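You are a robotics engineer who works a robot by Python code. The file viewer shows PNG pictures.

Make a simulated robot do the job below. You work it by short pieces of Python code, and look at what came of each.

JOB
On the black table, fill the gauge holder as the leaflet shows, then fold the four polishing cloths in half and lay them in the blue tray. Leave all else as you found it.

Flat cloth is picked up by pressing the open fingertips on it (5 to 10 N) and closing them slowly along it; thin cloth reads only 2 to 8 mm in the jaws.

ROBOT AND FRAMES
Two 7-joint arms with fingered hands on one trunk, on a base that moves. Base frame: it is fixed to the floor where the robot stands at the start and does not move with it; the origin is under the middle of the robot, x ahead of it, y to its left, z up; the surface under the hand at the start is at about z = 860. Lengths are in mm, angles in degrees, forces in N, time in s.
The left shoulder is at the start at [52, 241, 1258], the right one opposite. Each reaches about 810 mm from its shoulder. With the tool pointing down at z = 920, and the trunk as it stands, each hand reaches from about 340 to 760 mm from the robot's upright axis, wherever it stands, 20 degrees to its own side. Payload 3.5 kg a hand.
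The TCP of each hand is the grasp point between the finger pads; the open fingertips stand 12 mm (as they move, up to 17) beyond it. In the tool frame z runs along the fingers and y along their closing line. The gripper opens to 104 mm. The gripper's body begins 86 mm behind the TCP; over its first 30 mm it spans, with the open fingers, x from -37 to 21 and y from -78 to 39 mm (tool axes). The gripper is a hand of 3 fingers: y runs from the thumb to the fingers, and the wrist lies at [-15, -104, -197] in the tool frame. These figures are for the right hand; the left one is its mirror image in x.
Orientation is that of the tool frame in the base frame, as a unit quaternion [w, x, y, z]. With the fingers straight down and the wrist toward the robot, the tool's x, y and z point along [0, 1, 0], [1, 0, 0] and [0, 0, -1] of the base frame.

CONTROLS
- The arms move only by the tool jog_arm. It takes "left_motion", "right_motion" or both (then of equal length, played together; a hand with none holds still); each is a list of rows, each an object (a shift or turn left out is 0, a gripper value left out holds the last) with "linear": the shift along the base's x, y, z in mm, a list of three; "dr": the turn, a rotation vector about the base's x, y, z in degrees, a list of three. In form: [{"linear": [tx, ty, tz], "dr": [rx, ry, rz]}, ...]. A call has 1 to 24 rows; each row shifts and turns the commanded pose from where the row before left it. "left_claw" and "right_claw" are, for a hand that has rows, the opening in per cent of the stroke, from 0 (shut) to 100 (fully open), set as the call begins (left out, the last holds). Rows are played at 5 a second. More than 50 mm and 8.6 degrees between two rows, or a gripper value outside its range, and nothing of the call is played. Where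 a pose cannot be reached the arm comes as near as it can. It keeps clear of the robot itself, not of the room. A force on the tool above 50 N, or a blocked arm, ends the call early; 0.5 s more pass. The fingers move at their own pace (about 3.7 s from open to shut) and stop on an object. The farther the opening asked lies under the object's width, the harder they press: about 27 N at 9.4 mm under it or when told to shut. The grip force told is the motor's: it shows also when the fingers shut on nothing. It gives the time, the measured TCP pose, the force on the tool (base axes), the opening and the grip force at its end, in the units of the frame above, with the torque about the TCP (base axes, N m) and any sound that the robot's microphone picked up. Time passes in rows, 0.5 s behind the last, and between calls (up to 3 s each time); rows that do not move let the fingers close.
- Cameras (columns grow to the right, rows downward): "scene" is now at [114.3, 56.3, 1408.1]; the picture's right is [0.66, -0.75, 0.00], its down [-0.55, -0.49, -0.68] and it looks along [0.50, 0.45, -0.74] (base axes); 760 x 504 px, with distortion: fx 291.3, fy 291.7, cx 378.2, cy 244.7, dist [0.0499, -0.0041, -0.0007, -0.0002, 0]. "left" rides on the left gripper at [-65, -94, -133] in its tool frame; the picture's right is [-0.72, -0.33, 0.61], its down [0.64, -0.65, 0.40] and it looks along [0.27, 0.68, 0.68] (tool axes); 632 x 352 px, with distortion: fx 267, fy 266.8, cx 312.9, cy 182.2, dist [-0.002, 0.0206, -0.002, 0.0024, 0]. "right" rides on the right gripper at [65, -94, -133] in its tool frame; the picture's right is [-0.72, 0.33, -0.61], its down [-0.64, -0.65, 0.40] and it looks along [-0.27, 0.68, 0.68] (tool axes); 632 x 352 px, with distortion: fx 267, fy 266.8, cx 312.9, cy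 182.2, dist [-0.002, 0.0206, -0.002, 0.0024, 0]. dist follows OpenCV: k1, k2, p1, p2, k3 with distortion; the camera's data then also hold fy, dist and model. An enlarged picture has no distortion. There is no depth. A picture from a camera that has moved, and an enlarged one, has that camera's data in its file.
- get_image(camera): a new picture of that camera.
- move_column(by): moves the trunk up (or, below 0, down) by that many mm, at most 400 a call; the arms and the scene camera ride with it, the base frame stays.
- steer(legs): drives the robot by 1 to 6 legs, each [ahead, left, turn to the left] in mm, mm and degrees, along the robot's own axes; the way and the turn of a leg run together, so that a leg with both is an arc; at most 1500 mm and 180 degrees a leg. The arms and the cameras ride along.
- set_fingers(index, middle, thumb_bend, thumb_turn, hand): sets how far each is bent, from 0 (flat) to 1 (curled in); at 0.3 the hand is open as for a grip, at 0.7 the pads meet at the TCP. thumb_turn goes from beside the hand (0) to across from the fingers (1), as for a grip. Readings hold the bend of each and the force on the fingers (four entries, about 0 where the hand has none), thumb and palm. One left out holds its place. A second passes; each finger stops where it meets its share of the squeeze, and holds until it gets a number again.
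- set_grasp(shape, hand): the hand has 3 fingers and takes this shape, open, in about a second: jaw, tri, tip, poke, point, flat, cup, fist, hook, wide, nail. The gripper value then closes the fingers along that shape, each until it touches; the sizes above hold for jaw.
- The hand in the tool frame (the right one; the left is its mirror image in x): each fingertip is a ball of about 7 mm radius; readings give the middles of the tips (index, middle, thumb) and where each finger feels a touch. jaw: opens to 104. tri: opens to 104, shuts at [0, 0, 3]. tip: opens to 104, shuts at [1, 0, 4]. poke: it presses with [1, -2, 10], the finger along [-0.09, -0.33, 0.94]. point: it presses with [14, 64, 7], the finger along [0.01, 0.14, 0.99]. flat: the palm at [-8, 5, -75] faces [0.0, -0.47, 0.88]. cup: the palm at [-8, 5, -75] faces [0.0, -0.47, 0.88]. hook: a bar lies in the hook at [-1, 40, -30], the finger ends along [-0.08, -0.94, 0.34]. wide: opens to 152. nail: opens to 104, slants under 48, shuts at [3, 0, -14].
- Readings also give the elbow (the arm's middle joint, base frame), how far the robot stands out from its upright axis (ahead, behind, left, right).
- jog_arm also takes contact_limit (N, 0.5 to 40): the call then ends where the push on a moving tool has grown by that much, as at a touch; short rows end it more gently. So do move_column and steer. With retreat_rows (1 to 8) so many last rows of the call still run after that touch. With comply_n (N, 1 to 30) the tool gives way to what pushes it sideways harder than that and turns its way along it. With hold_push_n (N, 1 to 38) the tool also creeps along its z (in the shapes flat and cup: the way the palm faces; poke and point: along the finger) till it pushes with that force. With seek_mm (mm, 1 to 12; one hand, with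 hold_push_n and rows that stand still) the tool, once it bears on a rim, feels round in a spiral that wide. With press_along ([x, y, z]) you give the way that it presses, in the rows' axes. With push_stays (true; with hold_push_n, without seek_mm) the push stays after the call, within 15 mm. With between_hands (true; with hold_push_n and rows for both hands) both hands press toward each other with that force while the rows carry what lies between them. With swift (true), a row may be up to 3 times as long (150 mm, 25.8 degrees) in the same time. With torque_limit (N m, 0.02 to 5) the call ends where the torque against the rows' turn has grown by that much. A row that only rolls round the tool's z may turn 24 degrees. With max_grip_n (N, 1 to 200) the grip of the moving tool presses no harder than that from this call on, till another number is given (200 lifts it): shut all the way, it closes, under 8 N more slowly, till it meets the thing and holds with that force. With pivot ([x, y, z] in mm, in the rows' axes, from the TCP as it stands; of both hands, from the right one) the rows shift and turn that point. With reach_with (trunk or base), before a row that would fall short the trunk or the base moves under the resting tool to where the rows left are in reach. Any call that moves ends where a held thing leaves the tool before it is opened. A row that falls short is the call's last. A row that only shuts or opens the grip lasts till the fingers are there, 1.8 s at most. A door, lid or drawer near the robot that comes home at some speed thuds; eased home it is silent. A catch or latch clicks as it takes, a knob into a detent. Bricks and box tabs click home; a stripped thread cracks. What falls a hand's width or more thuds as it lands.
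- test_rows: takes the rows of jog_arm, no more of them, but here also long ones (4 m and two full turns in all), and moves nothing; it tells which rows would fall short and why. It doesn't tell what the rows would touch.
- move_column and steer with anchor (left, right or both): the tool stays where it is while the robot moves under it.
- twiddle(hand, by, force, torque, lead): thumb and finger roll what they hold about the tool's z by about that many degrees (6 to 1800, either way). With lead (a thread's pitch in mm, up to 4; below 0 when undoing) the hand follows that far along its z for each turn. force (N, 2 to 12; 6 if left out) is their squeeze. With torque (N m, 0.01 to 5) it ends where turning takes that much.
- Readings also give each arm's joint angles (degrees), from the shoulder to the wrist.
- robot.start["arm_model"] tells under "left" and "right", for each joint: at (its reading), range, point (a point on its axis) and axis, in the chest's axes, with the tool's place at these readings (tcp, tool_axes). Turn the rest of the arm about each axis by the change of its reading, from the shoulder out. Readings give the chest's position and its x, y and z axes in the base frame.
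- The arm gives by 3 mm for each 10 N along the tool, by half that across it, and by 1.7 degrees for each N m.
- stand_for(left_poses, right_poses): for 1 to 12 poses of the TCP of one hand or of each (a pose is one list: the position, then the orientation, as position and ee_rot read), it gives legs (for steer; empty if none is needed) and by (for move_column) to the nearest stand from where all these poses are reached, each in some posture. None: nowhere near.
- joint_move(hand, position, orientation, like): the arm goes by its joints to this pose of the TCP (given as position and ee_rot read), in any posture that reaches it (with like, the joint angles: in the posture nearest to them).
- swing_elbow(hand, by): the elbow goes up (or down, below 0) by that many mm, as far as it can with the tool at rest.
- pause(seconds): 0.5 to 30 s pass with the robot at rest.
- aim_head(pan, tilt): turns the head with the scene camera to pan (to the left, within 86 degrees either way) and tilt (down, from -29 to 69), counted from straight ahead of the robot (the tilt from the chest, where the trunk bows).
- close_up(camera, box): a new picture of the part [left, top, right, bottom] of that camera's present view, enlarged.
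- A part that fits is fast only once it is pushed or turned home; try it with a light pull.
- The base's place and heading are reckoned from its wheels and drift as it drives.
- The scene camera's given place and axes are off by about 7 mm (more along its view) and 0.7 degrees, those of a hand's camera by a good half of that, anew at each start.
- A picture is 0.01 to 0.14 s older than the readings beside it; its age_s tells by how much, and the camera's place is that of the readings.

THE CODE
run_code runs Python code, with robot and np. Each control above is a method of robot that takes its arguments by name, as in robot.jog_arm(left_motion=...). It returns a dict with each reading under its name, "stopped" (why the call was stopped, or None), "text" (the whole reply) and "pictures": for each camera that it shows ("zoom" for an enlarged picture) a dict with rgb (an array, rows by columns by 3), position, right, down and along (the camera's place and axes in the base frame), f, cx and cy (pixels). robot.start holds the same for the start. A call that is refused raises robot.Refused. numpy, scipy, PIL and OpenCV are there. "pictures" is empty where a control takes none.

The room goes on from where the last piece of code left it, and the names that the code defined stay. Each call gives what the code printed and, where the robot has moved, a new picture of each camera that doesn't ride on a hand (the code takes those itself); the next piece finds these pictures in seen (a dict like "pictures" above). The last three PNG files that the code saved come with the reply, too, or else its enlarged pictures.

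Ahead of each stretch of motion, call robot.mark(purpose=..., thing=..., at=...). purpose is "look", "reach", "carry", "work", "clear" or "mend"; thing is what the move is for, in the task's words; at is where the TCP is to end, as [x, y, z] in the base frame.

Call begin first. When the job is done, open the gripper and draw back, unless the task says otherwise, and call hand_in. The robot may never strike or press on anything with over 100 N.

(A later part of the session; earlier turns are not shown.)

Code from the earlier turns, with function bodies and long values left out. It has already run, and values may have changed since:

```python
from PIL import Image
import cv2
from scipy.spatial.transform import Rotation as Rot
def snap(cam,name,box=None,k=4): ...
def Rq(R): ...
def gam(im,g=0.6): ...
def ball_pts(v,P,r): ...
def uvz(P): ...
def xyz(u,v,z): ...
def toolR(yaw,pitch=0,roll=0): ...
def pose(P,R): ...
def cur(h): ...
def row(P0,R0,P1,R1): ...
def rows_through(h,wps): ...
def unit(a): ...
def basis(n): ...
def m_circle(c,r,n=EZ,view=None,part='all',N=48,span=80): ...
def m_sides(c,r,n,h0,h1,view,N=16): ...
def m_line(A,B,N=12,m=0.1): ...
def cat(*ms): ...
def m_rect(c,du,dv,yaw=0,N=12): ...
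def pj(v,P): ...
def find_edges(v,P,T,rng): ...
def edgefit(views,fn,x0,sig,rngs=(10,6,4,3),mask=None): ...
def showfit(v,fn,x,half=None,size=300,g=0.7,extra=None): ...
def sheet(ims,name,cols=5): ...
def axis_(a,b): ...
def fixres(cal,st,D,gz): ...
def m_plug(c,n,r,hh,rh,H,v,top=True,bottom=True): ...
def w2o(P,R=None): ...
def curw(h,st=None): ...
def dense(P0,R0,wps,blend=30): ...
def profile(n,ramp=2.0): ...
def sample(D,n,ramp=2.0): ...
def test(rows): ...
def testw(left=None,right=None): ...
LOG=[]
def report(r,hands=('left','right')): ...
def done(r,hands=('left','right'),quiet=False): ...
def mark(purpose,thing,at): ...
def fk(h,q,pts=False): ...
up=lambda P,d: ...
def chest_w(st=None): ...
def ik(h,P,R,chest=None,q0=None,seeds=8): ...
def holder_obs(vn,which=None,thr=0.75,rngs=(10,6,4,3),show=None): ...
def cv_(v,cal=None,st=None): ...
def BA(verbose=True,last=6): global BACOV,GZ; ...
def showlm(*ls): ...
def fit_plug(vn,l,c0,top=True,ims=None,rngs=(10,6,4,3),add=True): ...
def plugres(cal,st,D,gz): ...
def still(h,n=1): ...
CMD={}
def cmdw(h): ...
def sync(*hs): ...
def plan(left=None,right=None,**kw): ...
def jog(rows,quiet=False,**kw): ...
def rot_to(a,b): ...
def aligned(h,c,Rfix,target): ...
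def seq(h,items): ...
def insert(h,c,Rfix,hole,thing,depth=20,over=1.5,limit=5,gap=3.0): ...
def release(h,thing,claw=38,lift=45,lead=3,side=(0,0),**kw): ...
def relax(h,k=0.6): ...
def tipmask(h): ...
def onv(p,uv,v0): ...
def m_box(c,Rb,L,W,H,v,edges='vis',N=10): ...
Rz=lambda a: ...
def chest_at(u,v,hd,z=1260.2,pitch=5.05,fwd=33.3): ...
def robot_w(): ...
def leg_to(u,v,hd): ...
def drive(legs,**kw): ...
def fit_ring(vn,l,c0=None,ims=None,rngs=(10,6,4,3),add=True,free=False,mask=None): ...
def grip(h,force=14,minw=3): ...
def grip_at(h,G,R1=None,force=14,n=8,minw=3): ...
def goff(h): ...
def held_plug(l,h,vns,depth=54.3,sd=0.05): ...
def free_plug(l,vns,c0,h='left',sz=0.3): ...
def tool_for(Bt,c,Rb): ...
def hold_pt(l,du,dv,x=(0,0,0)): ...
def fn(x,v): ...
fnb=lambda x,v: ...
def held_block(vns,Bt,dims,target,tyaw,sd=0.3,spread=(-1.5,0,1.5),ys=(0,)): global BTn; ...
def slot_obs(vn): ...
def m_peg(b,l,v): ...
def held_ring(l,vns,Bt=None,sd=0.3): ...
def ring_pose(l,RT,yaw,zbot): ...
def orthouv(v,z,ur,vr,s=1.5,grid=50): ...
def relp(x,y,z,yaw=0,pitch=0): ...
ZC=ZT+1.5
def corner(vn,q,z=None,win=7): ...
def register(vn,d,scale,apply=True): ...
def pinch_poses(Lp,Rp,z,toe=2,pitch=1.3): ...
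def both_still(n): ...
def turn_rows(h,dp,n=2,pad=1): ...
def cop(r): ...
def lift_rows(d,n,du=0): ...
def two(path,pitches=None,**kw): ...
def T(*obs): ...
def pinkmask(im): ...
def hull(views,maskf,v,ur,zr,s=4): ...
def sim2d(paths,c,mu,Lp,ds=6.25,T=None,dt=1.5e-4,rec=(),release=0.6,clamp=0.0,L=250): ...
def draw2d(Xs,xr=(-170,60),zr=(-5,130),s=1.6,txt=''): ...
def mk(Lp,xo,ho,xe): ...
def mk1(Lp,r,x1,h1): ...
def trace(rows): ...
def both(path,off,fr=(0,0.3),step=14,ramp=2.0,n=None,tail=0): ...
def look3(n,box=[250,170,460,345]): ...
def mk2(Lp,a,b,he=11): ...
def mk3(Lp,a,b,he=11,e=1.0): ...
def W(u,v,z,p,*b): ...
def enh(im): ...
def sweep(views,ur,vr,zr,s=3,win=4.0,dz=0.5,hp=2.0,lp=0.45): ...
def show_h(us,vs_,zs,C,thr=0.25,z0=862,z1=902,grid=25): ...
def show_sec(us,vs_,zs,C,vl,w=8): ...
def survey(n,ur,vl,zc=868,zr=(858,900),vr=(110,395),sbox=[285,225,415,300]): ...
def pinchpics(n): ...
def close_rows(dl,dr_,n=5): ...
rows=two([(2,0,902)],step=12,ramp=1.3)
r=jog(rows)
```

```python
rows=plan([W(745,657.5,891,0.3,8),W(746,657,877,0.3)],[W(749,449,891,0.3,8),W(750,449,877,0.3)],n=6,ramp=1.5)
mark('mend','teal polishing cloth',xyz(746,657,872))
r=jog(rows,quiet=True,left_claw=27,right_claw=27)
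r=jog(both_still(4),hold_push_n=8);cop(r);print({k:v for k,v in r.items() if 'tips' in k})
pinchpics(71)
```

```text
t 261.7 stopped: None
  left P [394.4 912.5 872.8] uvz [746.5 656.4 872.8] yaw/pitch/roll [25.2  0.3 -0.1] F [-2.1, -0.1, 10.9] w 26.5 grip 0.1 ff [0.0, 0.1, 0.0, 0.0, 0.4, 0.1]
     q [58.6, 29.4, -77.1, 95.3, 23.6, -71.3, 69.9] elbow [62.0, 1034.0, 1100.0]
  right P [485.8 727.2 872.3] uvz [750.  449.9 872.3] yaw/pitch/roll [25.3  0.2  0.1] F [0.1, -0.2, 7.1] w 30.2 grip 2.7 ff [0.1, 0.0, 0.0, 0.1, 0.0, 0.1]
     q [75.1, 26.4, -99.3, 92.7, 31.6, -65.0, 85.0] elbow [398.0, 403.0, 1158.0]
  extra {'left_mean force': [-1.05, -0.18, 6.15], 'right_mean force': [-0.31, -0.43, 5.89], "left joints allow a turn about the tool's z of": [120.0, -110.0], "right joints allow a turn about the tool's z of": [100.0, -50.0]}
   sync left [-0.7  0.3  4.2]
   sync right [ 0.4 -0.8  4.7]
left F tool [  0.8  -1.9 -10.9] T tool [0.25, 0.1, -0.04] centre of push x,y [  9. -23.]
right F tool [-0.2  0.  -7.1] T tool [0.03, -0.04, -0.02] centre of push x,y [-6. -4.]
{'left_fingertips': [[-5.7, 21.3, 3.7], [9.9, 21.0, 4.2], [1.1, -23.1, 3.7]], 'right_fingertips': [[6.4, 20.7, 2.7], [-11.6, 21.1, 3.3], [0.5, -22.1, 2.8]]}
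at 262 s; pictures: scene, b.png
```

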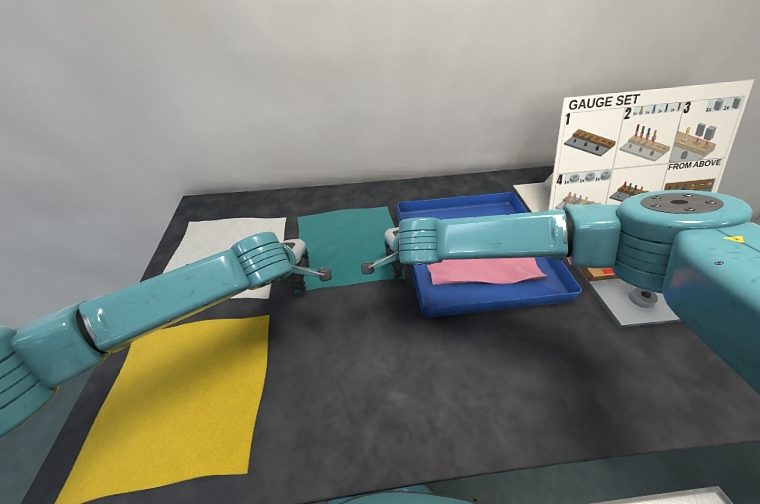

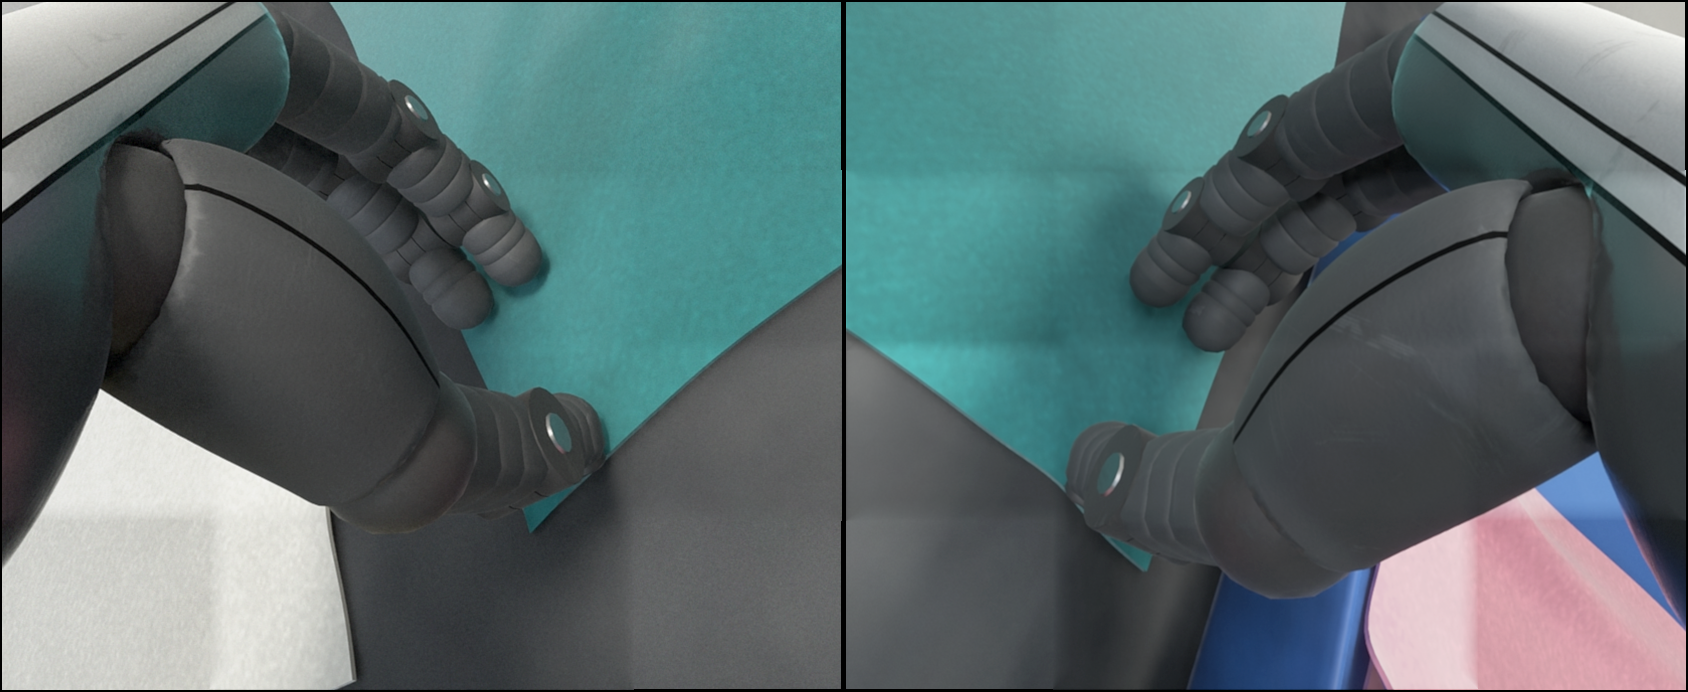

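```python
r=jog(close_rows(0.5,0.0,3),hold_push_n=8,quiet=True);cop(r)
```

```text
sync left [-0.2  0.   0.6]
   sync right [-1.1 -0.9  0.9]
left F tool [-0.1 -1.3 -6.5] T tool [-0.1, 0.02, 0.04] centre of push x,y [ 3. 15.]
right F tool [ 0.6  0.6 -8.6] T tool [0.01, -0.04, 0.01] centre of push x,y [-5. -1.]
at 263 s; pictures: scene
```

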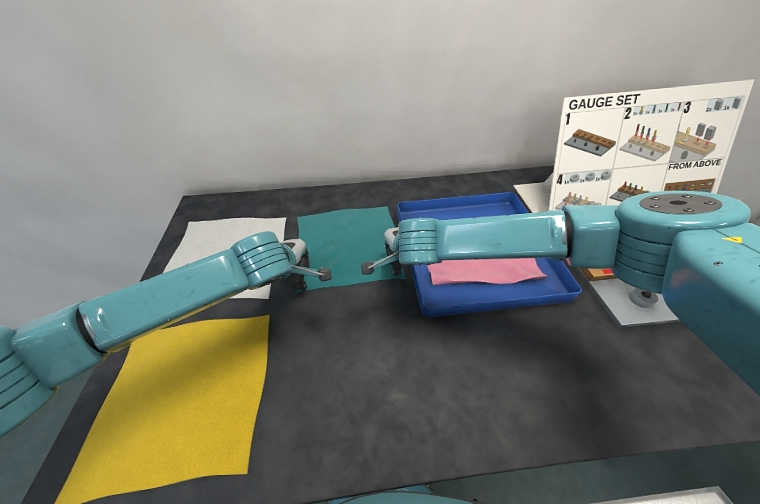

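```python
r=jog(close_rows(-0.2,0.0,9),left_claw=0,right_claw=0,hold_push_n=8,max_grip_n=7);cop(r)
print({k:v for k,v in r.items() if 'tips' in k})
pinchpics(72)
```

```text
t 265.2 stopped: None
  left P [394.1 911.  871.7] uvz [745.6 655.2 871.7] yaw/pitch/roll [25.1 -0.  -0.2] F [-2.0, -2.5, 8.1] w 5.0 grip 7.3 ff [0.1, 0.1, 0.0, 0.0, 0.1, 0.0]
     q [58.5, 29.3, -77.0, 95.1, 24.0, -71.2, 69.7] elbow [63.0, 1034.0, 1099.0]
  right P [484.8 727.5 871. ] uvz [749.2 450.6 871. ] yaw/pitch/roll [25.4  0.4  0.1] F [-2.0, -0.3, 6.2] w 12.2 grip 7.1 ff [0.0, 0.0, 0.0, 0.1, 0.0, 0.1]
     q [74.8, 26.4, -99.3, 92.7, 31.3, -65.0, 85.0] elbow [397.0, 403.0, 1157.0]
  extra {'left_mean force': [-0.81, -0.69, 7.55], 'right_mean force': [-2.88, -0.97, 7.68], "left joints allow a turn about the tool's z of": [120.0, -110.0], "right joints allow a turn about the tool's z of": [100.0, -50.0]}
   sync left [0.5 1.5 0.5]
   sync right [2.1 0.6 0.4]
left F tool [-1.5 -2.9 -8.1] T tool [0.12, 0.05, -0.03] centre of push x,y [  7. -15.]
right F tool [ 0.6 -1.9 -6.2] T tool [0.06, -0.04, -0.02] centre of push x,y [ -6. -10.]
{'left_fingertips': [[-4.7, -5.2, 1.2], [11.7, 12.4, 3.4], [1.2, -12.7, 2.8]], 'right_fingertips': [[4.8, 7.2, 1.6], [-11.3, 10.6, 3.3], [-0.5, -8.7, 0.7]]}
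at 265 s; pictures: scene, b.png
```

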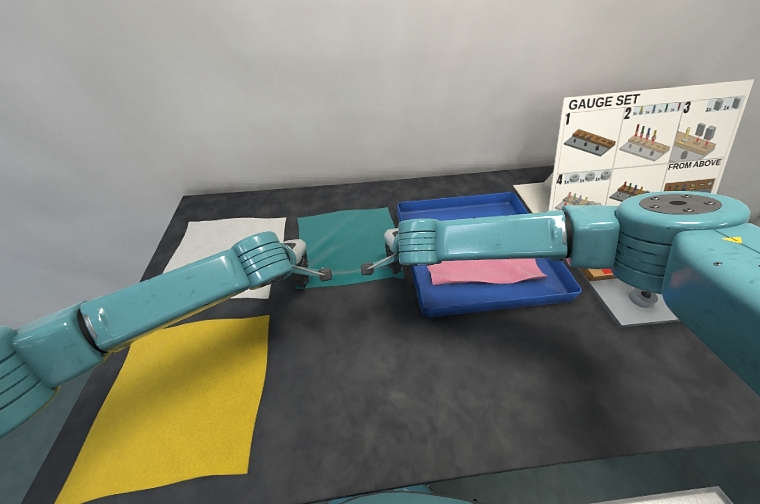

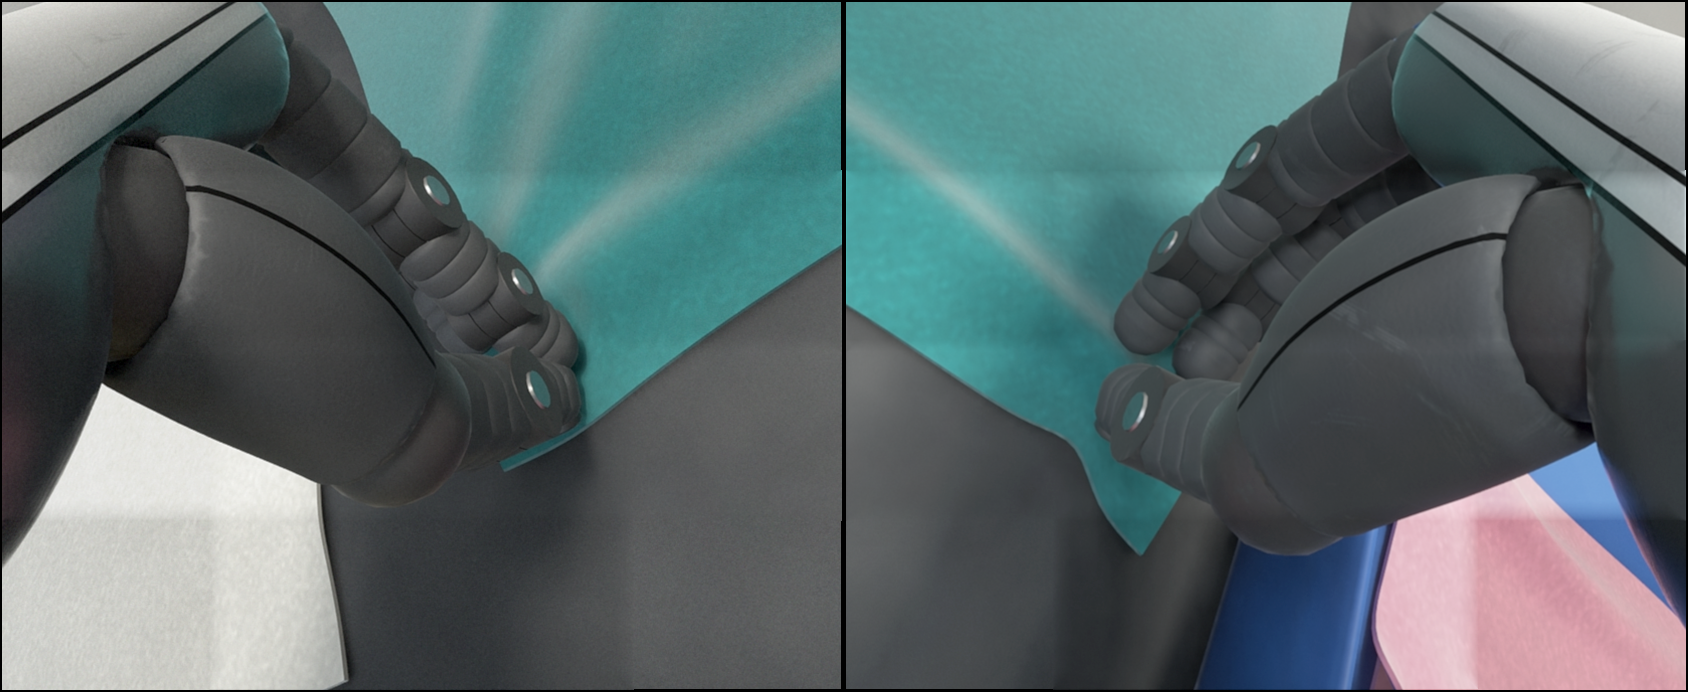

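```python
r=jog(both_still(4),left_claw=0,right_claw=0,hold_push_n=8,max_grip_n=20);cop(r)
print({k:v for k,v in r.items() if 'tips' in k})
pinchpics(73)
```

```text
t 266.5 stopped: stopped in row 4 (right hand): the held thing left the tool; the commanded pose is now the measured one
  left P [394.1 910.2 870.8] uvz [745.3 654.5 870.8] yaw/pitch/roll [25.1 -0.1 -0.3] F [-1.4, -0.6, 2.5] w 1.4 grip 20.1 ff [0.1, 0.1, 0.1, 0.1, 0.0, 0.0]
     q [58.4, 29.2, -77.0, 95.2, 23.9, -71.3, 69.8] elbow [63.0, 1033.0, 1099.0]
  right P [486.3 728.  872.3] uvz [750.8 450.4 872.3] yaw/pitch/roll [25.3  0.3  0. ] F [0.0, -0.5, 5.9] w 0.0 grip 0.0 ff [0.0, 0.1, 0.0, 0.0, 0.0, 0.0]
     q [74.9, 26.4, -99.1, 92.8, 31.3, -65.2, 84.9] elbow [398.0, 403.0, 1157.0]
  extra {'left_mean force': [-2.87, -2.92, 7.03], 'right_mean force': [-0.79, 0.11, 5.02], "left joints allow a turn about the tool's z of": [120.0, -110.0], "right joints allow a turn about the tool's z of": [100.0, -50.0], 'stopped in row 4 (right hand)': 'the held thing left the tool; the commanded pose is now the measured one'}
   sync left [0.  0.8 0.9]
   sync right [-1.5 -0.5 -1.3]
left F tool [ 0.  -1.5 -2.5] T tool [-0.01, 0.0, 0.0] centre of push x,y [2. 5.]
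right F tool [-0.5 -0.2 -5.9] T tool [-0.03, -0.08, 0.04] centre of push x,y [-14.   5.]
{'left_fingertips': [[-6.5, -2.8, 1.4], [10.2, 7.1, 0.6], [4.7, -5.5, 1.0]], 'right_fingertips': [[5.4, 6.0, 4.6], [-10.9, 5.3, 4.5], [-1.1, -4.1, 2.5]]}
at 267 s; pictures: scene, b.png
```

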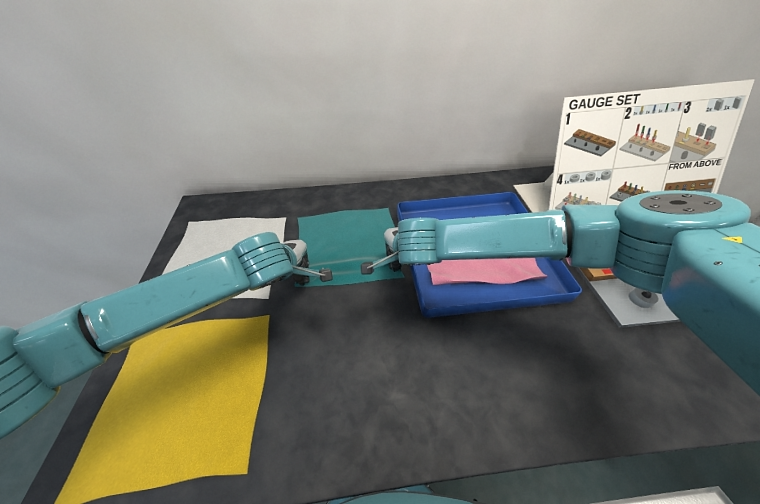

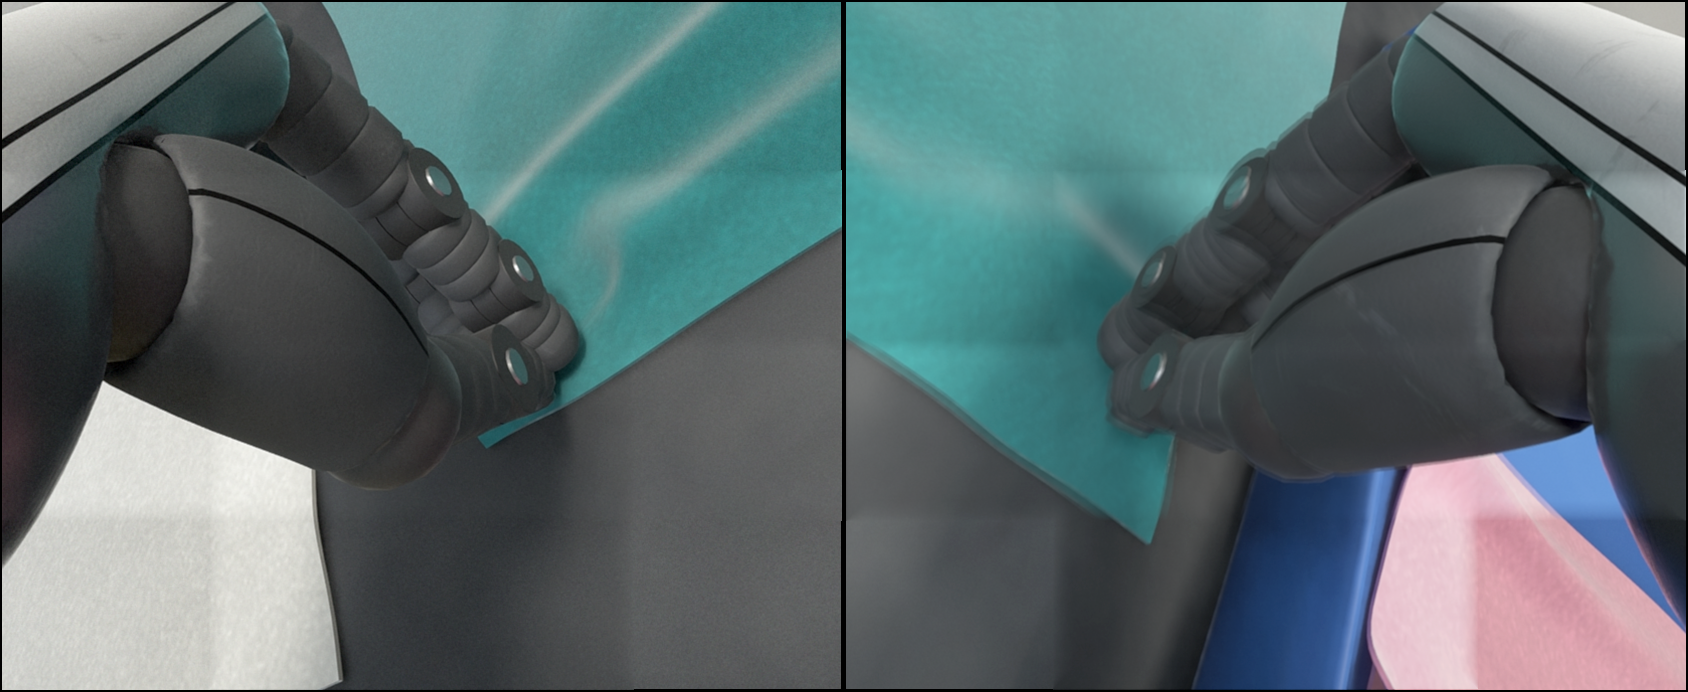

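```python
snap('right','r74',[0,60,400,352],4);snap('left','l74',[290,60,632,352],4);snap('scene','s74',[280,215,420,300],6)
sheet([gam(orthouv(k,ZC,(705,830),(415,690),3,25),0.8) for k in('s74','l74','r74')],'a.png',2)
SW=sweep([cv_(k+'74') for k in 'lrs'],(715,830),(430,680),(856,880),win=3,hp=1.2,lp=0.35)
Image.fromarray(show_h(*SW,thr=0.25,z0=859,z1=872)).save('b.png')
```

```text
at 267 s; pictures: a.png, b.png
```

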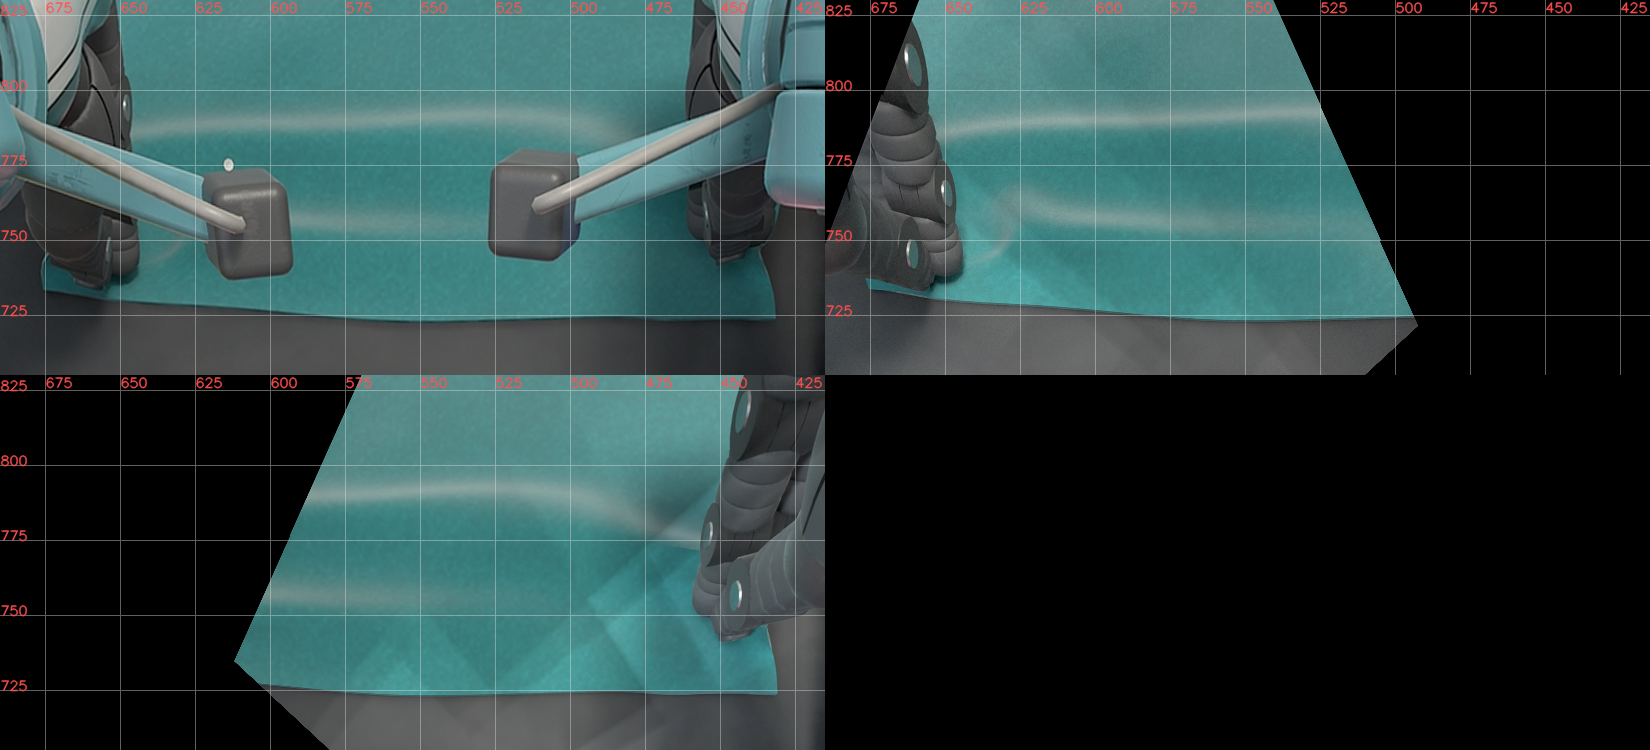

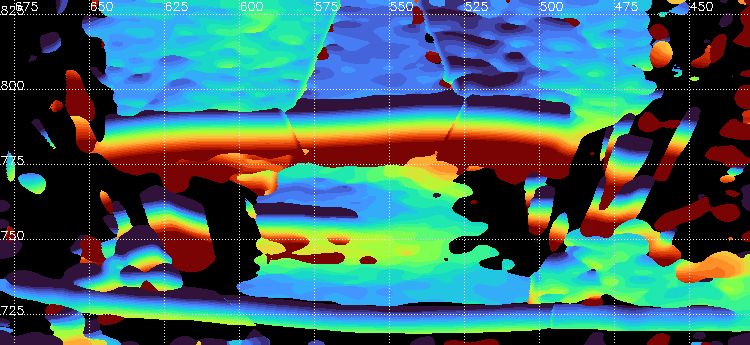

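```python
rows=plan(None,[W(752,451,887,0.3,4),W(758,452,887,0.3,4),W(758.5,452,877,0.3)],n=8,ramp=1.3)
mark('mend','teal polishing cloth',xyz(758.5,452,872))
r=jog(rows,quiet=True,right_claw=36)
r=jog(still('right',4),hold_push_n=9);cop(r);print({k:v for k,v in r.items() if 'tips' in k})
pinchpics(75)
```

```text
t 270.1 stopped: None
  right P [493.  732.8 872. ] uvz [758.9 451.8 872. ] yaw/pitch/roll [25.2  0.3  0.2] F [-1.0, -2.0, 10.8] w 38.3 grip 0.0 ff [0.1, 0.0, 0.1, 0.0, 7.1, 0.0]
     q [74.5, 25.5, -98.1, 90.3, 32.0, -64.2, 83.4] elbow [397.0, 407.0, 1155.0]
  extra {'left_mean force': [-1.24, -0.62, 3.01], 'right_mean force': [-0.51, -0.8, 6.5], 'right_touch': [None, None, [3.5, -31.4, 11.4]], "right joints allow a turn about the tool's z of": [90.0, -40.0]}
   sync right [-0.5  0.   5. ]
left F tool [ 0.1 -0.9 -3.1] T tool [-0.03, 0.02, 0.0] centre of push x,y [ 6. 10.]
right F tool [ -1.4  -1.7 -10.8] T tool [0.1, -0.03, 0.02] centre of push x,y [-3. -9.]
{'left_fingertips': [[-6.8, -2.4, 1.7], [11.1, 7.0, 1.6], [4.7, -5.5, 1.0]], 'right_fingertips': [[6.4, 26.7, 4.1], [-10.5, 24.9, 3.8], [0.7, -29.0, 2.8]]}
at 270 s; pictures: scene, b.png
```

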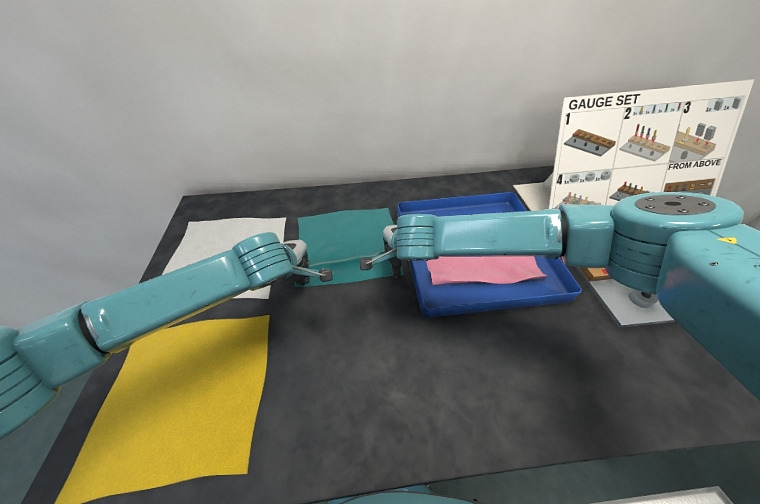

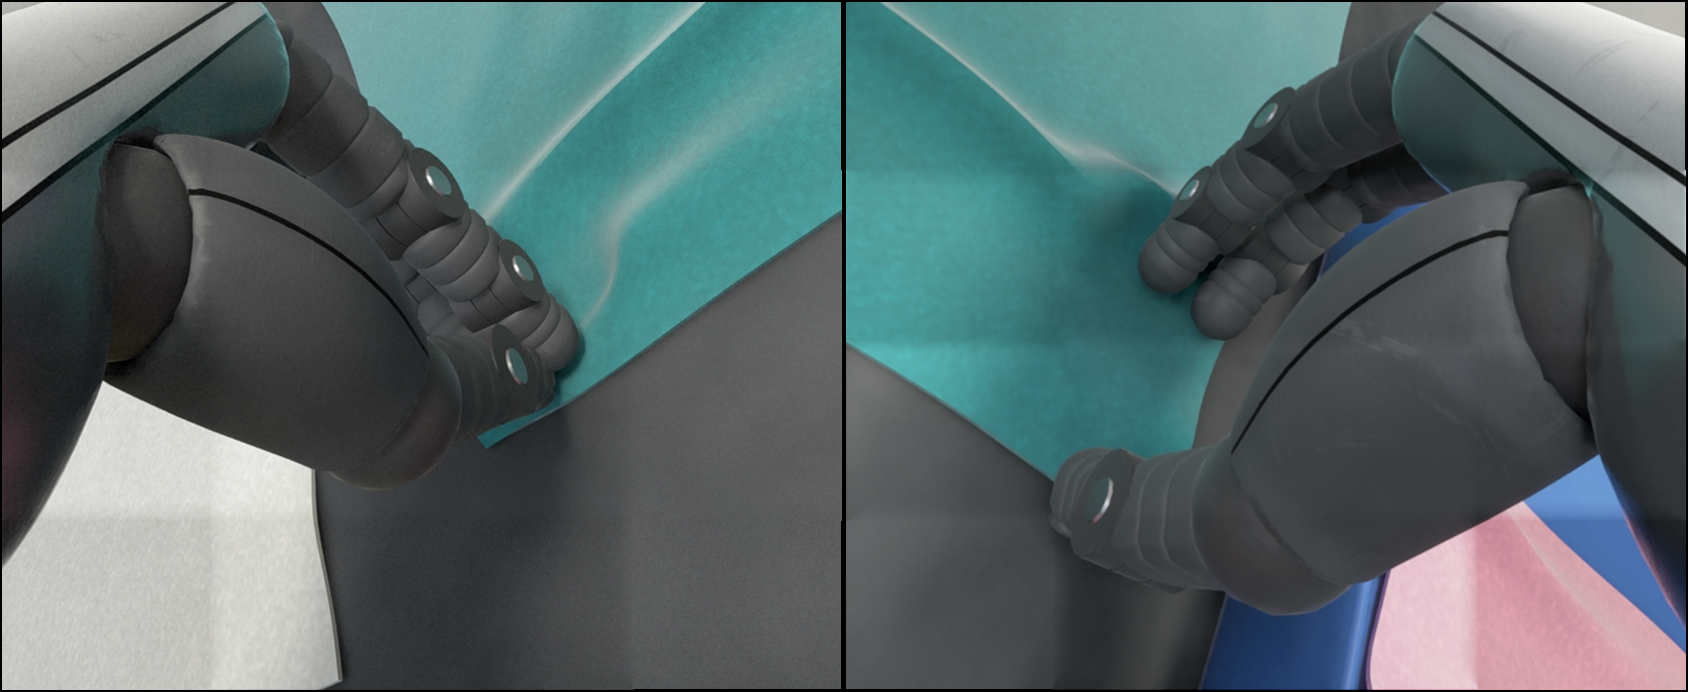

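```python
snap('right','r76',[0,60,400,352],4);snap('scene','s76',[280,215,420,300],6)
sheet([gam(orthouv(k,ZC,(705,830),(415,600),4,10),0.8) for k in('s76','r76')],'a.png',2)
```

```text
at 270 s; pictures: a.png
```

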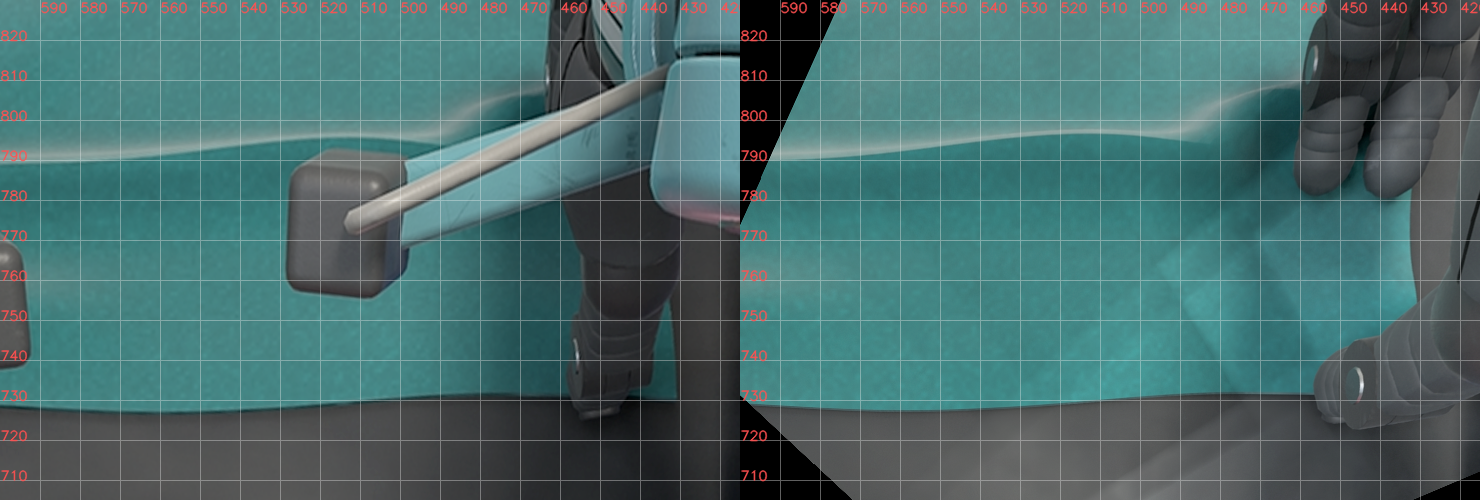

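```python
rows=seq('right',[W(759.5,452,880,0.2),W(763,452.5,883,0.2),W(764.5,452.5,881,0.2)])
mark('mend','teal polishing cloth',xyz(764.5,452.5,872))
r=jog(rows,quiet=True,right_claw=32)
r=jog(still('right',4),hold_push_n=9);cop(r);print({k:v for k,v in r.items() if 'tips' in k})
pinchpics(77)
```

```text
sync right [0.6 0.2 4.9]
t 272.2 stopped: None
  right P [497.6 735.9 872.3] uvz [764.4 452.7 872.3] yaw/pitch/roll [25.2  0.4  0.1] F [-1.0, -1.2, 10.8] w 31.7 grip 0.1 ff [0.1, 0.0, 0.0, 0.0, 0.0, 0.0]
     q [74.4, 24.9, -97.5, 88.8, 32.2, -63.9, 82.3] elbow [396.0, 411.0, 1154.0]
  extra {'left_mean force': [-1.08, -0.79, 3.13], 'right_mean force': [-0.24, -0.41, 5.33], "right joints allow a turn about the tool's z of": [90.0, -40.0]}
   sync right [-0.4 -0.3  3.8]
left F tool [-0.2 -1.  -3.2] T tool [-0.02, 0.07, -0.02] centre of push x,y [21.  6.]
right F tool [ -0.7  -1.3 -10.8] T tool [0.24, -0.12, 0.05] centre of push x,y [-11. -22.]
{'left_fingertips': [[-6.0, -4.0, 0.8], [11.1, 7.0, 1.6], [4.7, -5.5, 1.0]], 'right_fingertips': [[6.1, 22.4, 4.7], [-10.9, 23.0, 4.2], [-1.1, -24.6, 2.8]]}
at 272 s; pictures: scene, b.png
```

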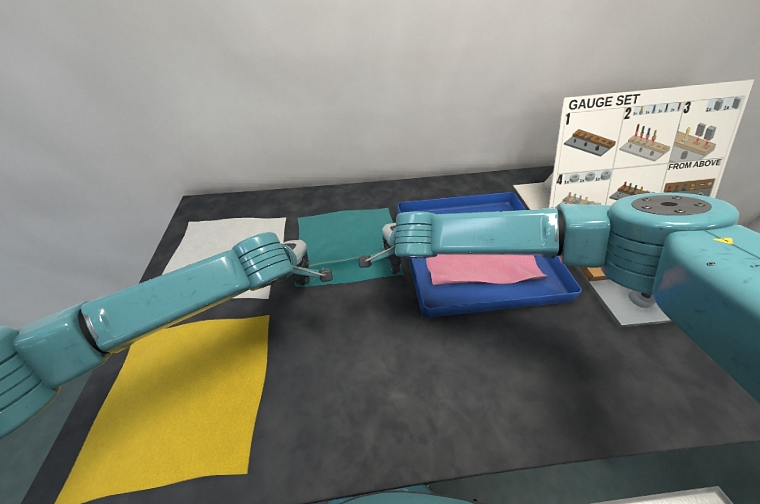

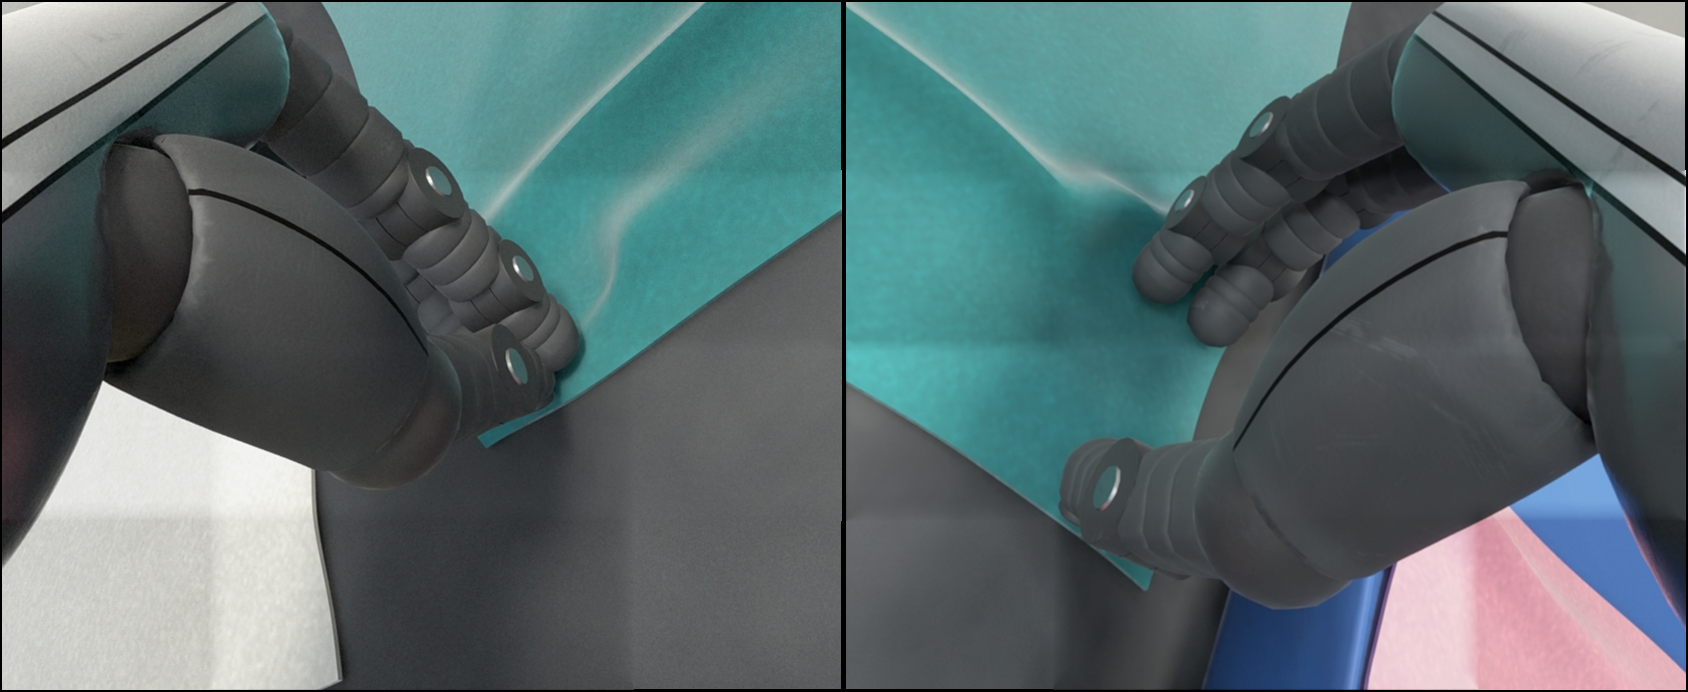

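```python
r=jog({'right_motion':close_rows(0,0.3,2)['right_motion']},hold_push_n=9,quiet=True);cop(r)
r=jog(still('right',7),right_claw=0,hold_push_n=9,max_grip_n=20);cop(r);print({k:v for k,v in r.items() if 'tips' in k},r['left_gripper_force'],r['left_width'])
pinchpics(78)
```

```text
sync right [-0.3 -0.1  0. ]
left F tool [-0.2 -1.  -2.8] T tool [-0.02, 0.07, -0.02] centre of push x,y [24.  7.]
right F tool [-1.4 -1.7 -8.8] T tool [0.19, -0.08, -0.0] centre of push x,y [ -9. -22.]
t 276.1 stopped: None
  right P [499.1 737.1 870.7] uvz [766.2 453.1 870.7] yaw/pitch/roll [25.4  0.5 -0.2] F [0.9, -0.1, 11.4] w 0.0 grip 19.9 ff [0.1, 0.1, 0.0, 0.1, 0.0, 0.0]
     q [74.2, 24.5, -97.5, 88.1, 32.0, -63.8, 82.0] elbow [396.0, 413.0, 1153.0]
  extra {'left_mean force': [-1.01, -0.95, 3.23], 'right_mean force': [0.42, 1.05, 8.23], "right joints allow a turn about the tool's z of": [90.0, -40.0]}
   sync right [-1.2 -1.1  1.6]
left F tool [-0.2 -1.1 -3.1] T tool [-0.01, 0.04, -0.02] centre of push x,y [13.  3.]
right F tool [ -0.5   0.9 -11.4] T tool [-0.08, -0.2, 0.04] centre of push x,y [-18.   7.]
{'left_fingertips': [[-6.0, -4.0, 0.8], [11.1, 7.0, 1.6], [4.7, -5.5, 1.0]], 'right_fingertips': [[5.0, -3.9, 2.2], [-10.9, 4.8, 2.5], [-3.4, -6.7, 1.5]]} 19.6 1.3
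at 276 s; pictures: scene, b.png
```

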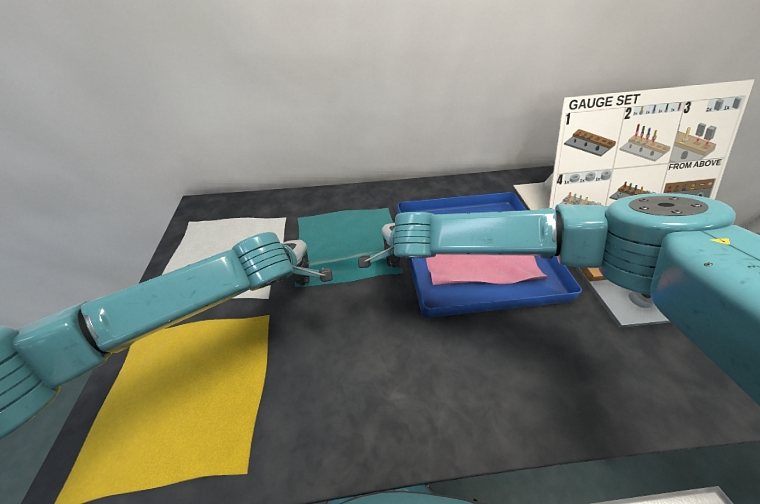

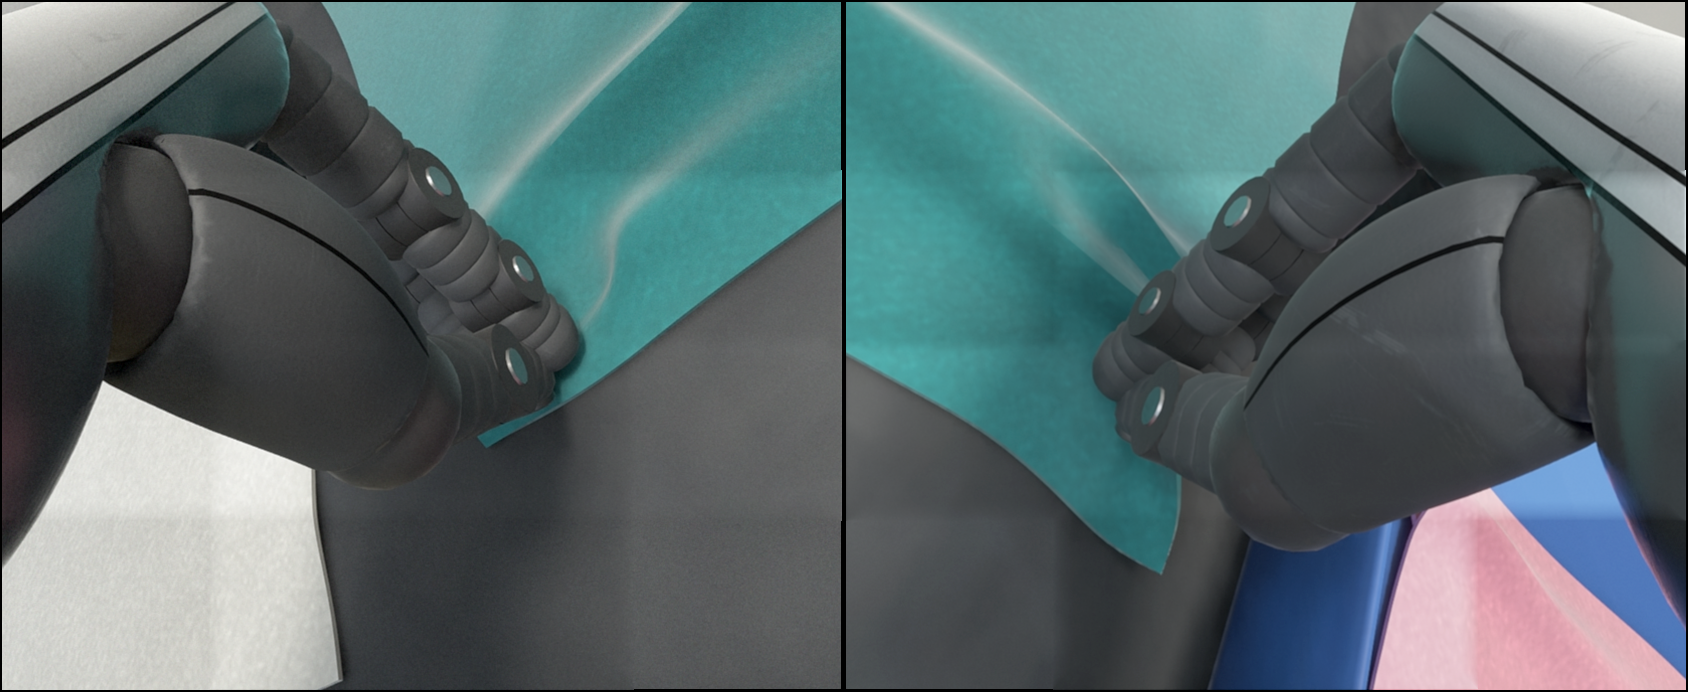

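```python
sync();print(uvz(cmdw('left')[0]),uvz(cmdw('right')[0]))
rows=both([(752,654,930,1,30),(775,650,1040,3,50),(782,646,1165,4)],(0,-201,-16),fr=(0.15,0.7),step=21,ramp=2.5)
print(len(rows['left_motion']),test(rows));trace(rows)
mark('carry','teal polishing cloth',xyz(782,646,1165))
r=jog(rows)
S,Lc,Rc=look3(79,[250,130,460,330])
```

```text
[745.2 654.6 870.7] [766.2 453.1 870.7]
17 every row is in reach
[(746, 877, 21, 0, 203), (747, 890, 21, 0, 203), (750, 910, 21, 0, 203), (753, 930, 21, 0, 203), (756, 949, 19, -2, 202), (760, 969, 16, -4, 202), (764, 988, 12, -7, 202), (768, 1007, 8, -10, 202), (771, 1027, 5, -12, 202), (774, 1046, 2, -15, 202), (776, 1066, 0, -16, 202), (778, 1086, 0, -16, 202), (779, 1106, 0, -16, 202), (780, 1125, 0, -16, 202), (781, 1145, 0, -16, 202), (782, 1159, 0, -16, 202), (782, 1165, 0, -16, 202)]
t 277.3 stopped: stopped in row 4 (right hand): the held thing left the tool; the commanded pose is now the measured one
  left P [400.1 913.  925. ] uvz [751.9 654.5 925. ] yaw/pitch/roll [25.1  0.8  0.1] F [-0.4, -0.2, -0.2] w 1.1 grip 19.7 ff [0.0, 0.0, 0.0, 0.0, 0.1, 0.0]
     q [62.5, 30.1, -73.7, 100.2, 27.8, -77.9, 67.8] elbow [70.0, 1041.0, 1118.0]
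  right P [503.9 736.9 919.6] uvz [770.5 450.9 919.6] yaw/pitch/roll [25.3  1.   0.1] F [0.0, 0.1, -0.7] w 0.0 grip 17.9 ff [0.0, 0.0, 0.1, 0.1, 0.0, 0.1]
     q [78.1, 27.0, -94.2, 93.5, 36.0, -68.3, 79.6] elbow [403.0, 403.0, 1175.0]
  extra {"left joints allow a turn about the tool's z of": [130.0, -110.0], "right joints allow a turn about the tool's z of": [100.0, -50.0], 'stopped in row 4 (right hand)': 'the held thing left the tool; the commanded pose is now the measured one'}
   sync left [ 30.9   5.  240. ]
   sync right [ 12.9  -0.5 229.4]
at 279 s; pictures: scene, a.png, b.png, c.png
```

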